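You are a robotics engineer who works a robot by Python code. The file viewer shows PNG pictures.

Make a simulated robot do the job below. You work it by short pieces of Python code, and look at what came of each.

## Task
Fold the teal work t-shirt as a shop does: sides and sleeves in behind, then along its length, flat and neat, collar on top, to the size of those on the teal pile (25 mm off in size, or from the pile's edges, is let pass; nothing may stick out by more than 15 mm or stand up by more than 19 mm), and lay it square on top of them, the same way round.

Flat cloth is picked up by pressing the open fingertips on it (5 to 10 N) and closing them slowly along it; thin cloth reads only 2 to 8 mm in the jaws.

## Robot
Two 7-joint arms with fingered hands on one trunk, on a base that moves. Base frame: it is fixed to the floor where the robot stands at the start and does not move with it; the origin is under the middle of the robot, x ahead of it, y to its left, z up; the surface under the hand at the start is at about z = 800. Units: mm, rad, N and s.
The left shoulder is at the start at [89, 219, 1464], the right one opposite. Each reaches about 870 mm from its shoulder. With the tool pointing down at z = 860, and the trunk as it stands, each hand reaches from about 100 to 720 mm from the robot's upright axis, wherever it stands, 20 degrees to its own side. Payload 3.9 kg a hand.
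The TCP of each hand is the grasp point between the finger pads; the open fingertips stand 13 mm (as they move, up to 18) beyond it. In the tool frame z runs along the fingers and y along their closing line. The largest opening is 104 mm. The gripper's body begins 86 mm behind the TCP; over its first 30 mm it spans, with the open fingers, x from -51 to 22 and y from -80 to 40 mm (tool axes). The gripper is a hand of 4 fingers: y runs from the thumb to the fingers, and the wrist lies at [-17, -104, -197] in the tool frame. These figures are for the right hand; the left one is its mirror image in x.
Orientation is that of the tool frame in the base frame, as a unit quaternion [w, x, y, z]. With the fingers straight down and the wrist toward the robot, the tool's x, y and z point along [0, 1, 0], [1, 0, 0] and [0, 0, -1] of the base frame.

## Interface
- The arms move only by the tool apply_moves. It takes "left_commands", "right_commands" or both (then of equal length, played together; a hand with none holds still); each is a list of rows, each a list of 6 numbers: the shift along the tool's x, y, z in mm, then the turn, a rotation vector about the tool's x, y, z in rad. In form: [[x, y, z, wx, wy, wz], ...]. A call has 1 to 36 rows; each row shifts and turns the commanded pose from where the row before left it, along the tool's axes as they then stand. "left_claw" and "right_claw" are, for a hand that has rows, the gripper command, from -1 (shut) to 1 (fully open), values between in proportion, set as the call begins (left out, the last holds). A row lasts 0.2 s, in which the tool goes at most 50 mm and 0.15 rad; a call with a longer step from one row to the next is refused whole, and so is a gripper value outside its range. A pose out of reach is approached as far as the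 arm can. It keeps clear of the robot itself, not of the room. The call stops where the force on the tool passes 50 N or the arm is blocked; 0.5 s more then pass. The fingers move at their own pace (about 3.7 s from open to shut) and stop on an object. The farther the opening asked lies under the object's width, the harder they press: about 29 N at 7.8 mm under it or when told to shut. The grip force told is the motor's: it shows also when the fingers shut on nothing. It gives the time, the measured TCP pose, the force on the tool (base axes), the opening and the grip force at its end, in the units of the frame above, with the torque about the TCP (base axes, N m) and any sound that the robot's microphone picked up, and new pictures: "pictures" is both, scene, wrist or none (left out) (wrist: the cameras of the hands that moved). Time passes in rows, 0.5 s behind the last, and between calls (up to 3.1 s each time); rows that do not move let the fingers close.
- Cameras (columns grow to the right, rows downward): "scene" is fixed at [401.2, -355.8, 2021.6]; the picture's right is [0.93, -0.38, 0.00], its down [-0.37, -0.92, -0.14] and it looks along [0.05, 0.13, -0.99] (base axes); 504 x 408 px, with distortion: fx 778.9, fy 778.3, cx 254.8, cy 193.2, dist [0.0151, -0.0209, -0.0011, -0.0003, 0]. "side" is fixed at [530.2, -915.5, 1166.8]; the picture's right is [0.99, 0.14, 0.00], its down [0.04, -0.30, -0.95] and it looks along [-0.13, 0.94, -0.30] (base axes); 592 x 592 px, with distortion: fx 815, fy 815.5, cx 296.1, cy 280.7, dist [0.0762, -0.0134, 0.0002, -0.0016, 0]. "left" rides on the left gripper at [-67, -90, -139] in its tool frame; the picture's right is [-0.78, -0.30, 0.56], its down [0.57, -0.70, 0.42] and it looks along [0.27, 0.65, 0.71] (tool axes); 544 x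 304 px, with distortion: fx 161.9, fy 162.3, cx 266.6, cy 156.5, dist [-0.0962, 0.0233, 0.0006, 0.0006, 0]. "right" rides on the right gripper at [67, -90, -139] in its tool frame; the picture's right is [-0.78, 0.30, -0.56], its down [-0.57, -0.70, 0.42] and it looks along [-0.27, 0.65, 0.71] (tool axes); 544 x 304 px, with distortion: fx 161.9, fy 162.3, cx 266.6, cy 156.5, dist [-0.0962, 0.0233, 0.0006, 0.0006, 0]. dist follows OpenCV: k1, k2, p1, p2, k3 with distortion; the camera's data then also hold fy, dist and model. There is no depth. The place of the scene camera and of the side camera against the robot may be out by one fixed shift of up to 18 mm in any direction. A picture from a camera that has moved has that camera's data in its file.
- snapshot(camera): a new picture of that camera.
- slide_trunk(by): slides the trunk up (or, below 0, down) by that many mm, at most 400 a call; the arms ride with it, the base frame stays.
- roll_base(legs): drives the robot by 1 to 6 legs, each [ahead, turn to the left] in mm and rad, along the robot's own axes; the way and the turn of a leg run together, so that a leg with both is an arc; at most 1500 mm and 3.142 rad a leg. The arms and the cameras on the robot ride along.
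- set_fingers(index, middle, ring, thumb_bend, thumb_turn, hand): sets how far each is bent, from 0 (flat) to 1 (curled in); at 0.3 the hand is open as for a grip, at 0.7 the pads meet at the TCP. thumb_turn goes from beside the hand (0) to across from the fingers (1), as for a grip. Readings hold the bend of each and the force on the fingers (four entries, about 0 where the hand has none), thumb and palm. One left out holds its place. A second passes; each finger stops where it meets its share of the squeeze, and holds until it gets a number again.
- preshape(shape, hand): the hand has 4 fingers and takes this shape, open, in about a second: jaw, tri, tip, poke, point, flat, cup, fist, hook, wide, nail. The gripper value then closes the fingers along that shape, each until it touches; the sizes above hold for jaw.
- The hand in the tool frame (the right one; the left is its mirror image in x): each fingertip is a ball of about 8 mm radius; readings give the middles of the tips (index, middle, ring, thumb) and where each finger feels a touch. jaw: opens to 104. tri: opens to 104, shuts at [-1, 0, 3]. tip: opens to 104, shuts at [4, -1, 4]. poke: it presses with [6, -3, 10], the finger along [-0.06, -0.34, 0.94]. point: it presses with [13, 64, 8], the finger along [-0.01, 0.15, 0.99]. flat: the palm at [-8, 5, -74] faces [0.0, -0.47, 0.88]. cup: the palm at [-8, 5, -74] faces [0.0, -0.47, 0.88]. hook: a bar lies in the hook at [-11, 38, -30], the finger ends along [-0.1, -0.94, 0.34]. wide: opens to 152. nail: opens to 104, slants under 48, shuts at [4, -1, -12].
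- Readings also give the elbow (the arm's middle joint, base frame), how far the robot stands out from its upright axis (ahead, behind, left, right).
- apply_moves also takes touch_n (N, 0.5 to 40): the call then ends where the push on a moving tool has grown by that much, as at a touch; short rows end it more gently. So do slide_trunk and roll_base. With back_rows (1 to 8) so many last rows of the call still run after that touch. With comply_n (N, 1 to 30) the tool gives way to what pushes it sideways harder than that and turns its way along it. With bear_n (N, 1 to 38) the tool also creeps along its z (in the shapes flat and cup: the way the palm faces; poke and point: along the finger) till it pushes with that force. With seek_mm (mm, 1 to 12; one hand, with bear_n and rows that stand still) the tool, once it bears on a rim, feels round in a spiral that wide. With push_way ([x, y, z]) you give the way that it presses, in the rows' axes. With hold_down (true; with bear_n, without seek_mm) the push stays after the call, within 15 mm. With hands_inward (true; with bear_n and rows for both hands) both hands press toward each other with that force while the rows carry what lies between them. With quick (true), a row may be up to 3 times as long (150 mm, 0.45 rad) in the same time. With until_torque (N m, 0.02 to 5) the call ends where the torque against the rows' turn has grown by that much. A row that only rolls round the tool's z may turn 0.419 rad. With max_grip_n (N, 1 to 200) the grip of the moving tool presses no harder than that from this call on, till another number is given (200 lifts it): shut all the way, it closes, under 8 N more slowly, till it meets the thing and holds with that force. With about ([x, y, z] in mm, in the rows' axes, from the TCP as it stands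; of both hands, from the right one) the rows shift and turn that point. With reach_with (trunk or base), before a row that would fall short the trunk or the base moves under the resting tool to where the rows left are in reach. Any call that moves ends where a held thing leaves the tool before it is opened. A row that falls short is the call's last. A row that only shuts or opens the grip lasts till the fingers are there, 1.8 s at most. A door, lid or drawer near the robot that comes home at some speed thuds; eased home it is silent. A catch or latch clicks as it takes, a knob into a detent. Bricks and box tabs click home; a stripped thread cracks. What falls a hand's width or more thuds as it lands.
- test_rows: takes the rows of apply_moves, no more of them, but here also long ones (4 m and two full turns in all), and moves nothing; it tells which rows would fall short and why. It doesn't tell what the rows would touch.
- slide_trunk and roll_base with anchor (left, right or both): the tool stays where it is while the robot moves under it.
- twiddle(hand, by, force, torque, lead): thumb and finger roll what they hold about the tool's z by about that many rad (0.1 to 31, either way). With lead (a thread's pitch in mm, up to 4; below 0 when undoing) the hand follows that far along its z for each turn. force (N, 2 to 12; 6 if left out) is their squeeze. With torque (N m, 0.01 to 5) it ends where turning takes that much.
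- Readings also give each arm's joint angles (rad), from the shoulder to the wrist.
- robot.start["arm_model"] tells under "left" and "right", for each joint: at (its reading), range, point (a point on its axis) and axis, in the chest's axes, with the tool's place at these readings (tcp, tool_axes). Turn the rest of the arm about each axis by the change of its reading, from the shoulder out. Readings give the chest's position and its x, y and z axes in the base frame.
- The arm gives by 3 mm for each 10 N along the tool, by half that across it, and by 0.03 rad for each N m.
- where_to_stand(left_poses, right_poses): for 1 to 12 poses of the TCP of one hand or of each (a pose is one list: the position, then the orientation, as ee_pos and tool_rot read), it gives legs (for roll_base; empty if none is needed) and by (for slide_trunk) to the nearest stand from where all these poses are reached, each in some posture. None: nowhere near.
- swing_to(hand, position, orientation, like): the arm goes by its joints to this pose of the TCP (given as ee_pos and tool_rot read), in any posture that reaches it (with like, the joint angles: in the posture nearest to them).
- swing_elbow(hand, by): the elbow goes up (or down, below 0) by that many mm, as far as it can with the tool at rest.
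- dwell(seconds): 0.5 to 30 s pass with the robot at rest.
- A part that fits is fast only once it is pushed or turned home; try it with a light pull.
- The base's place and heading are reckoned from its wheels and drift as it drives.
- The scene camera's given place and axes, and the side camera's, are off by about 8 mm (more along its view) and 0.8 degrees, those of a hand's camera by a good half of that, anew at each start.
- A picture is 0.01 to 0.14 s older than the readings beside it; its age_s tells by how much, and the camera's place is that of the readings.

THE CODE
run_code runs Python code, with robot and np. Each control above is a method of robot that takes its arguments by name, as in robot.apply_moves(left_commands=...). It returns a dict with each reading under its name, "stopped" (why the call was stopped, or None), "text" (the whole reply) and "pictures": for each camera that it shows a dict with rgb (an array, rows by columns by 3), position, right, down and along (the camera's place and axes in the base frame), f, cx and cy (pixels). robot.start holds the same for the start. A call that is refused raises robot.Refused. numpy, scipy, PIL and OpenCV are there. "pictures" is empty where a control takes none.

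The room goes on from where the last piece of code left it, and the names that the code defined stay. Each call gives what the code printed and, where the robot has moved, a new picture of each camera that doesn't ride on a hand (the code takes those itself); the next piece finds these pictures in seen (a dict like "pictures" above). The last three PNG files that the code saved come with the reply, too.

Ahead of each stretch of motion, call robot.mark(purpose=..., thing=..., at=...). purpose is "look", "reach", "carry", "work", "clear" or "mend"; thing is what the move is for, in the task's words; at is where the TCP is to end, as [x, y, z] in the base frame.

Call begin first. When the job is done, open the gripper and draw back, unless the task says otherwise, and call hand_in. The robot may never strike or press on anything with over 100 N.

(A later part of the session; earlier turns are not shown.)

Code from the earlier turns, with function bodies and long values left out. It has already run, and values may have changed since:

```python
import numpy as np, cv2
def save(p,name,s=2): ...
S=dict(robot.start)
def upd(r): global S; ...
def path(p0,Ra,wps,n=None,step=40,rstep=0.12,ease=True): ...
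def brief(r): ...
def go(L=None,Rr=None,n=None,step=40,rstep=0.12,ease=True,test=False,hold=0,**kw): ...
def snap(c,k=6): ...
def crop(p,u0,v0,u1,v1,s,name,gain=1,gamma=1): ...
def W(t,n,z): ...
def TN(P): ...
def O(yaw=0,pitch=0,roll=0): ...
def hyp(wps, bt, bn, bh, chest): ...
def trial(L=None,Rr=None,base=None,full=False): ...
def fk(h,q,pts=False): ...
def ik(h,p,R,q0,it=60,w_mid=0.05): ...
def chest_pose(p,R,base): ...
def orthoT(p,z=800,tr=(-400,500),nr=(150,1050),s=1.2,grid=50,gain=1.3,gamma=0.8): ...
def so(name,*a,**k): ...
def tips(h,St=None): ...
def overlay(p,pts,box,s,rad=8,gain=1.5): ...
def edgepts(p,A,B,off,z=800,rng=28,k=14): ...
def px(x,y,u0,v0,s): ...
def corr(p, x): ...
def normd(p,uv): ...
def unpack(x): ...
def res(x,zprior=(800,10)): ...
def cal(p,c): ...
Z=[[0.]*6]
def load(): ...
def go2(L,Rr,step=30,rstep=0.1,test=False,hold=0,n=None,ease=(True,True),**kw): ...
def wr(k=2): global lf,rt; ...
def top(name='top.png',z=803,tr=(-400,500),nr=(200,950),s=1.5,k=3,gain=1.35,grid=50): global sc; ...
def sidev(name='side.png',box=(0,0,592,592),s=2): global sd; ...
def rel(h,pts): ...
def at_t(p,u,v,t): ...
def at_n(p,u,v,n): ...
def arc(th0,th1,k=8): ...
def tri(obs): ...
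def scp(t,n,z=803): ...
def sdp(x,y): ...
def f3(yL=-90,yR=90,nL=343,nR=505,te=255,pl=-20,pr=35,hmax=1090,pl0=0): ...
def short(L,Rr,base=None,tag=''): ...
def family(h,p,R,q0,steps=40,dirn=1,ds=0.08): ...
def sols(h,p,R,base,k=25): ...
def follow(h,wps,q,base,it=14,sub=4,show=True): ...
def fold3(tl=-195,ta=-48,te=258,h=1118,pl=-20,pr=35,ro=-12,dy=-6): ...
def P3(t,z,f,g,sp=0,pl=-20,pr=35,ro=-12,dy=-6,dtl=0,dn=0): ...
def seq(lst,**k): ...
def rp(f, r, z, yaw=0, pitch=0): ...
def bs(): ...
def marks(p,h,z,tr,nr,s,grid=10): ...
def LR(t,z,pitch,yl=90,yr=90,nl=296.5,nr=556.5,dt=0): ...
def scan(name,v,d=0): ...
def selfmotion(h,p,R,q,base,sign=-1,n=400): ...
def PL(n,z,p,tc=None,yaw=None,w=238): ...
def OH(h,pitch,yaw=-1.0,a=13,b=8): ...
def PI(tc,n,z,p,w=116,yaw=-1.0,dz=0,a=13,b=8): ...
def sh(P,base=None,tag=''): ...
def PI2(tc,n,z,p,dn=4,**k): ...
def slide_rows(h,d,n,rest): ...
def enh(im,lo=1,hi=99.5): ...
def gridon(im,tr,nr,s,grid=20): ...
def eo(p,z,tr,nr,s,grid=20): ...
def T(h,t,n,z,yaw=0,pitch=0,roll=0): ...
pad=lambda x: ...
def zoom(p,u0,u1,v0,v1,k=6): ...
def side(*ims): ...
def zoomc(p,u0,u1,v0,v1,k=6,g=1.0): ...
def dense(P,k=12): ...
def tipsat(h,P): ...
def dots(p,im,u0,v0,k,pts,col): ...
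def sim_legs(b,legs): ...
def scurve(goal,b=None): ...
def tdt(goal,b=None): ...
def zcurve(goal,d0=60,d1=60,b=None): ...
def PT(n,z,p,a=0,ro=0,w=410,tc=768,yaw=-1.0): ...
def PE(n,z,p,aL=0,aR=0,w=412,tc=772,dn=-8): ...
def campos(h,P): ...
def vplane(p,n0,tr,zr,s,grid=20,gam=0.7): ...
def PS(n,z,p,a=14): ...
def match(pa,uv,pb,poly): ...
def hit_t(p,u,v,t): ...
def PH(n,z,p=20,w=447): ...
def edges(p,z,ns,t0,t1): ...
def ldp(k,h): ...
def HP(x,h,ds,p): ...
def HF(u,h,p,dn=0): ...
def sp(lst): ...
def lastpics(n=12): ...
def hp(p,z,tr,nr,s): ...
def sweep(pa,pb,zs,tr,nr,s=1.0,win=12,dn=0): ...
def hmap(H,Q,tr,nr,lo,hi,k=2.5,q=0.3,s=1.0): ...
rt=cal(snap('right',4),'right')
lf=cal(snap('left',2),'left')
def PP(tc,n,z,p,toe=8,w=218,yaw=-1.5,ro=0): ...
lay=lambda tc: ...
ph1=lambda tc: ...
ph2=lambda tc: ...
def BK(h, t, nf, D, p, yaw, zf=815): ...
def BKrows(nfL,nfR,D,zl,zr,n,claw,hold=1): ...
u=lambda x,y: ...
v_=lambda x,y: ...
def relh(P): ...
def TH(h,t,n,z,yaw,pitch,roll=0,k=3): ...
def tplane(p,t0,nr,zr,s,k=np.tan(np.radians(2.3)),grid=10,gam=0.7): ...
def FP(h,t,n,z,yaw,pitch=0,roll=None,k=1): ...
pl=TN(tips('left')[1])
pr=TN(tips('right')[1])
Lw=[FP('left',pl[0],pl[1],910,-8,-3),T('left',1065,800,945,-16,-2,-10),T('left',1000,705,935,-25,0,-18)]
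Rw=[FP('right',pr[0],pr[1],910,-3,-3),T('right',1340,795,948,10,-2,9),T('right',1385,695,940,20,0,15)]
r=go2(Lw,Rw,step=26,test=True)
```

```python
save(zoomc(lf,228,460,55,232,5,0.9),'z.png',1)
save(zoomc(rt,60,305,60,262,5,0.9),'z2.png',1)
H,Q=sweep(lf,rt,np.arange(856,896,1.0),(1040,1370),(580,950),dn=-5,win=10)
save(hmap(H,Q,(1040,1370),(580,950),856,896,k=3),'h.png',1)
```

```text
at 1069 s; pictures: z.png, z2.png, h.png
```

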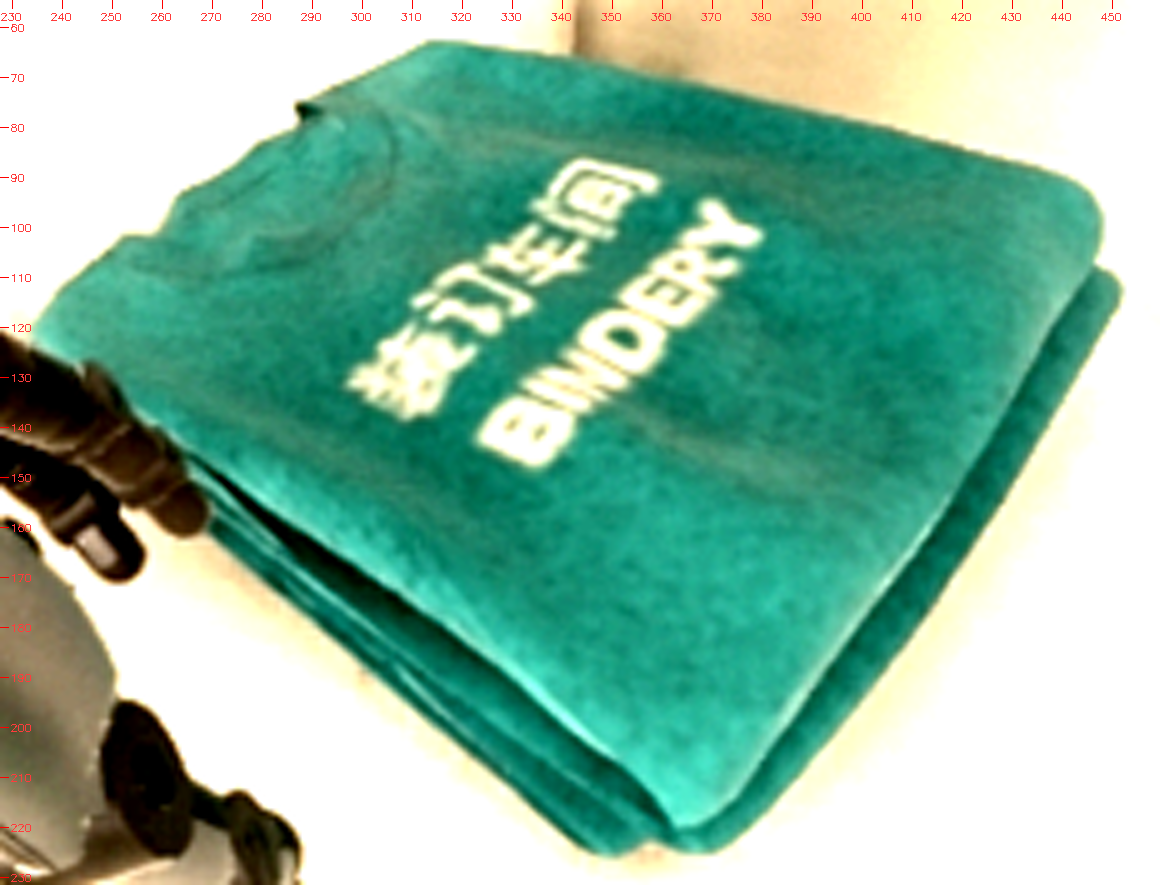

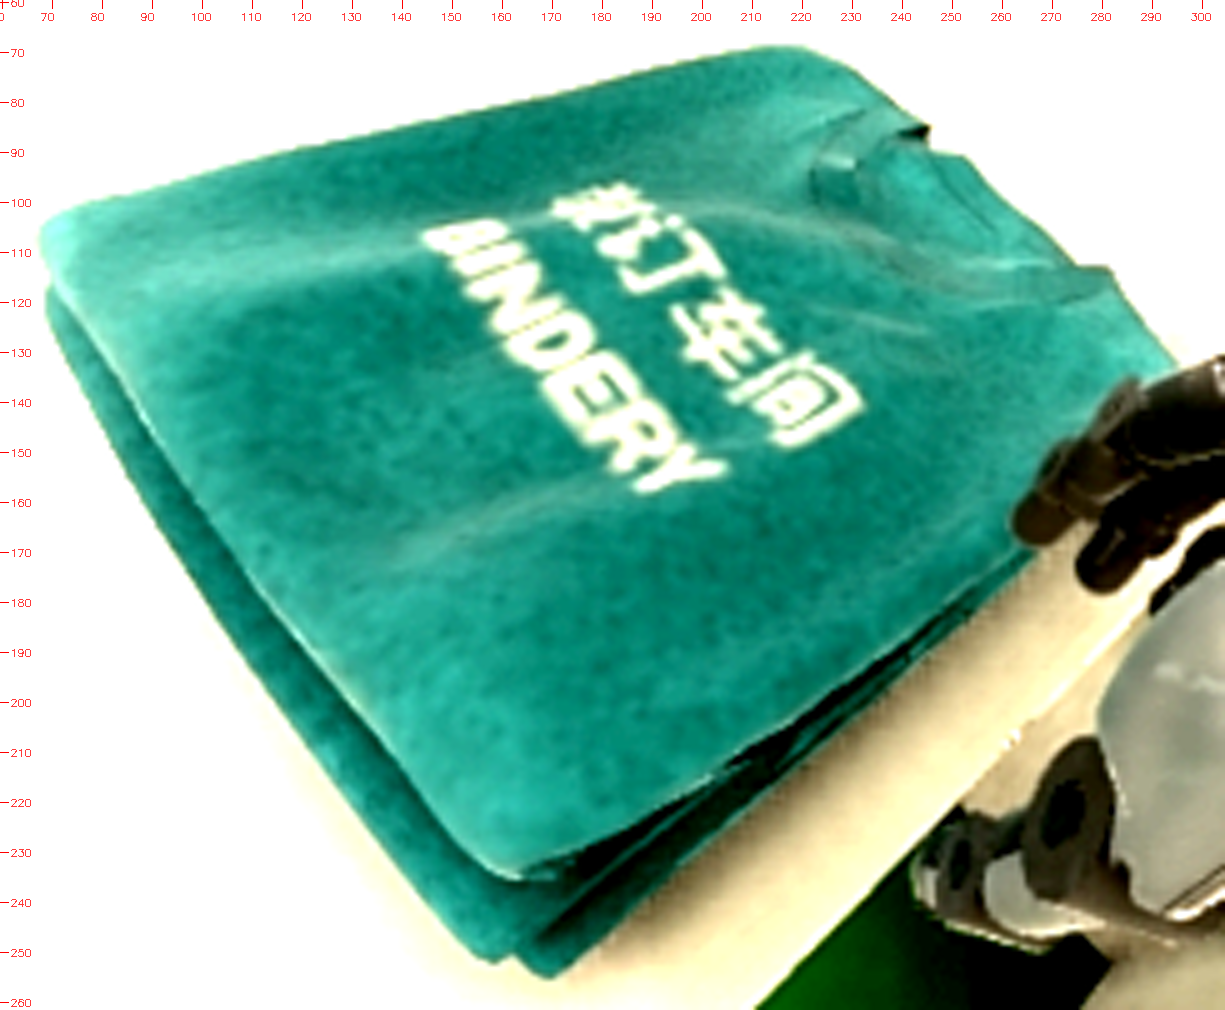

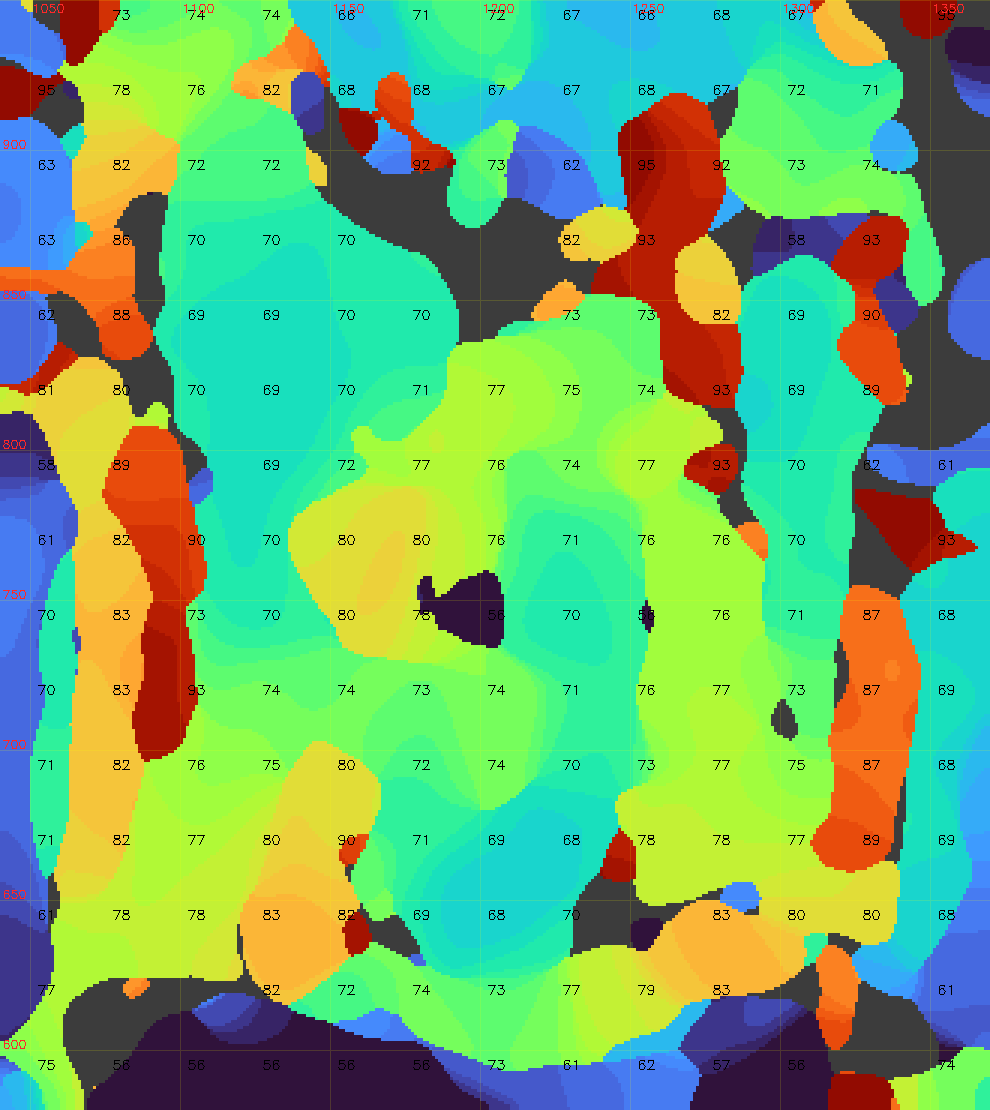

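```python
Lw=[T('left',975,665,1050,-22,8,-12)];Rw=[T('right',1365,665,1055,16,8,10)]
r=go2(Lw,Rw,step=25,test=True)
if 'every row' in r['text']:
    robot.mark(purpose='clear',thing='folded t-shirt on the pile',at=list(Rw[-1][0]))
    go2(Lw,Rw,step=25,hold=2,left_claw=1,right_claw=1);print(TN(np.array(S['right_elbow'])),S['stops so far'] if 'stops so far' in S else '')
    wr(16)
    save(np.hstack([orthoT(lf,872,(1010,1400),(540,980),2,grid=20),orthoT(rt,872,(1010,1400),(540,980),2,grid=20)]),'o2.png',1)
```

```text
7 every row is in reach
rows 7 stopped None t 1072.5
left TN [ 974.   665.3 1049.9] F [ 0.8 -0.6 -0.3] M [-129.9  -96.4   66.6] cop y None cop x None tips z [1056.  1051.8 1050.4 1041.3] w 95.5 [0.1, 0.0, 0.0, 0.0, 0.0, 0.0]
right TN [1364.5  664.9 1054.8] F [ 0.3  0.7 -0.1] M [ 89.6 -15.9   3.6] cop y None cop x None tips z [1063.7 1057.4 1056.6 1045.6] w 94.0 [0.0, 0.0, 0.0, 0.0, 0.1, 0.0]
[1514.4  213.8 1297.9] 1
at 1091 s; pictures: scene, side, wrists.png, o2.png
```

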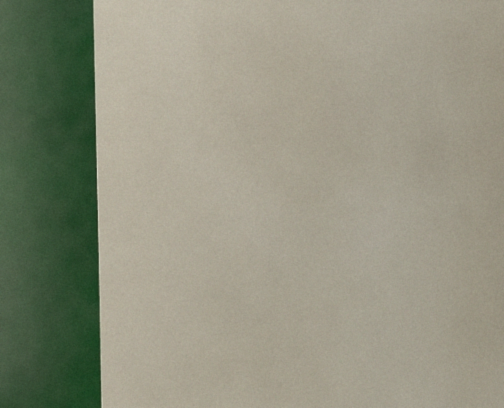

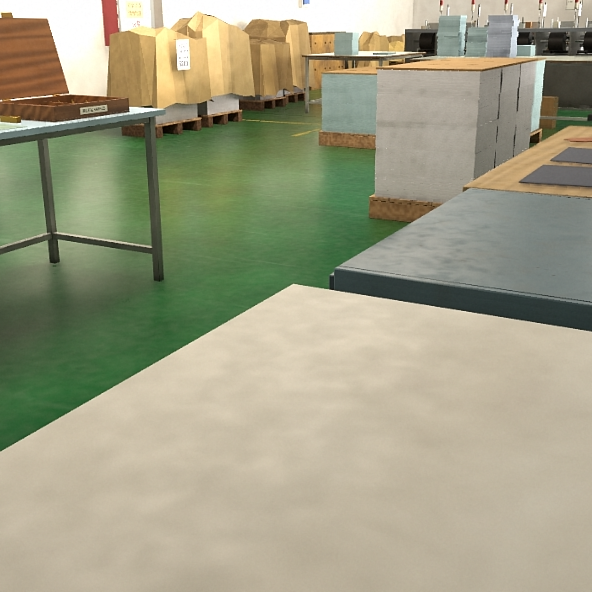

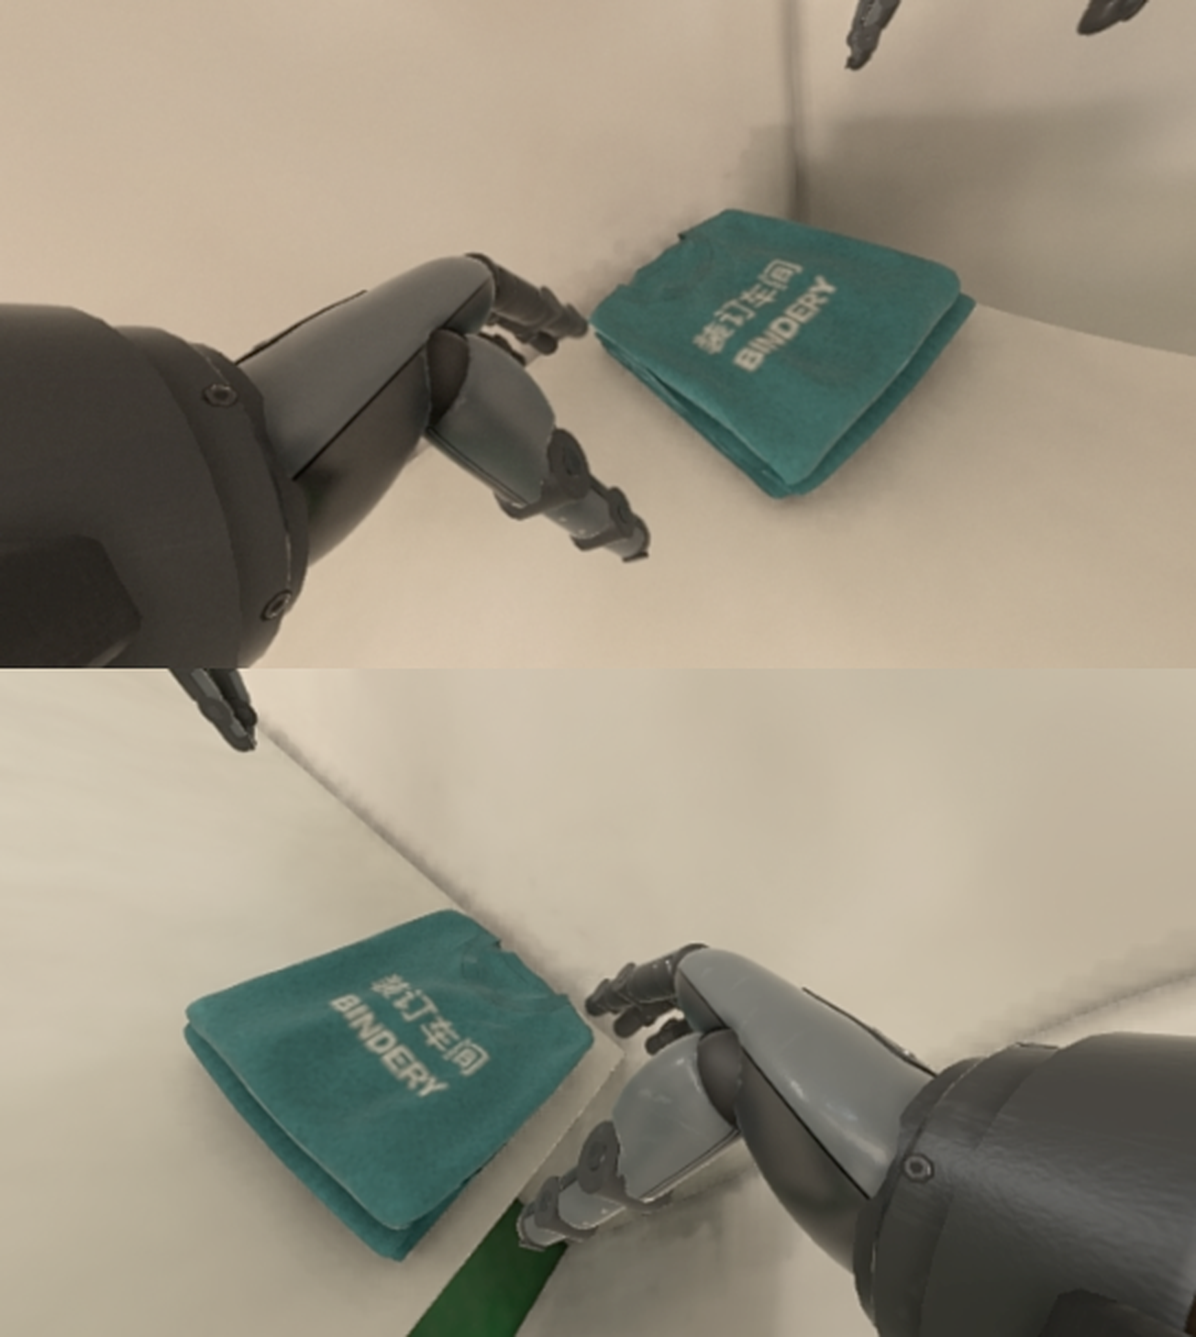

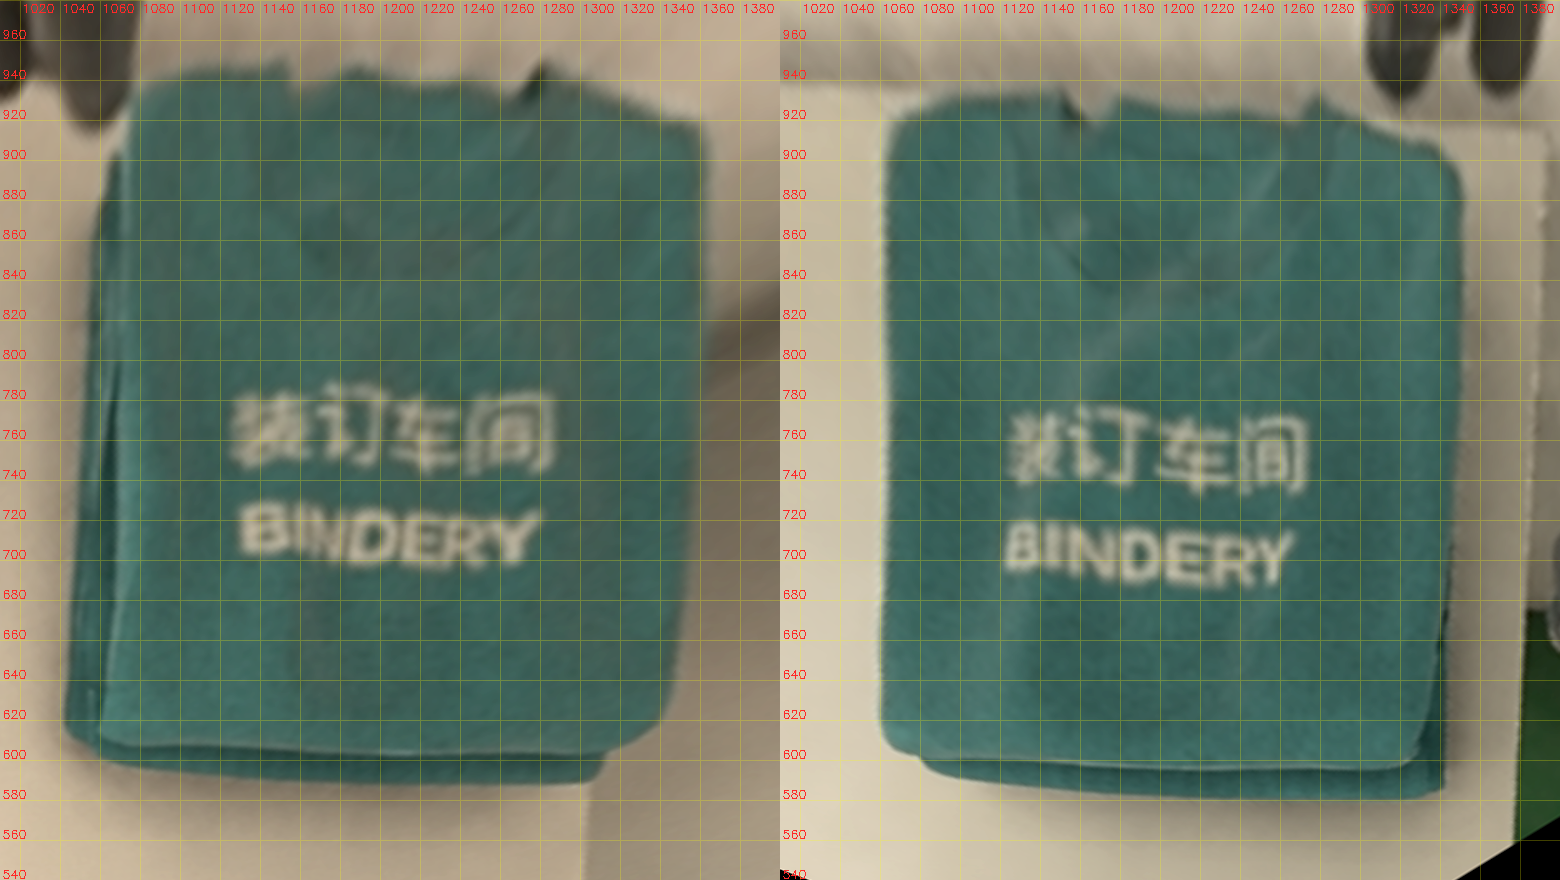

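Request:
hand_in()

```text
Handed in.
```

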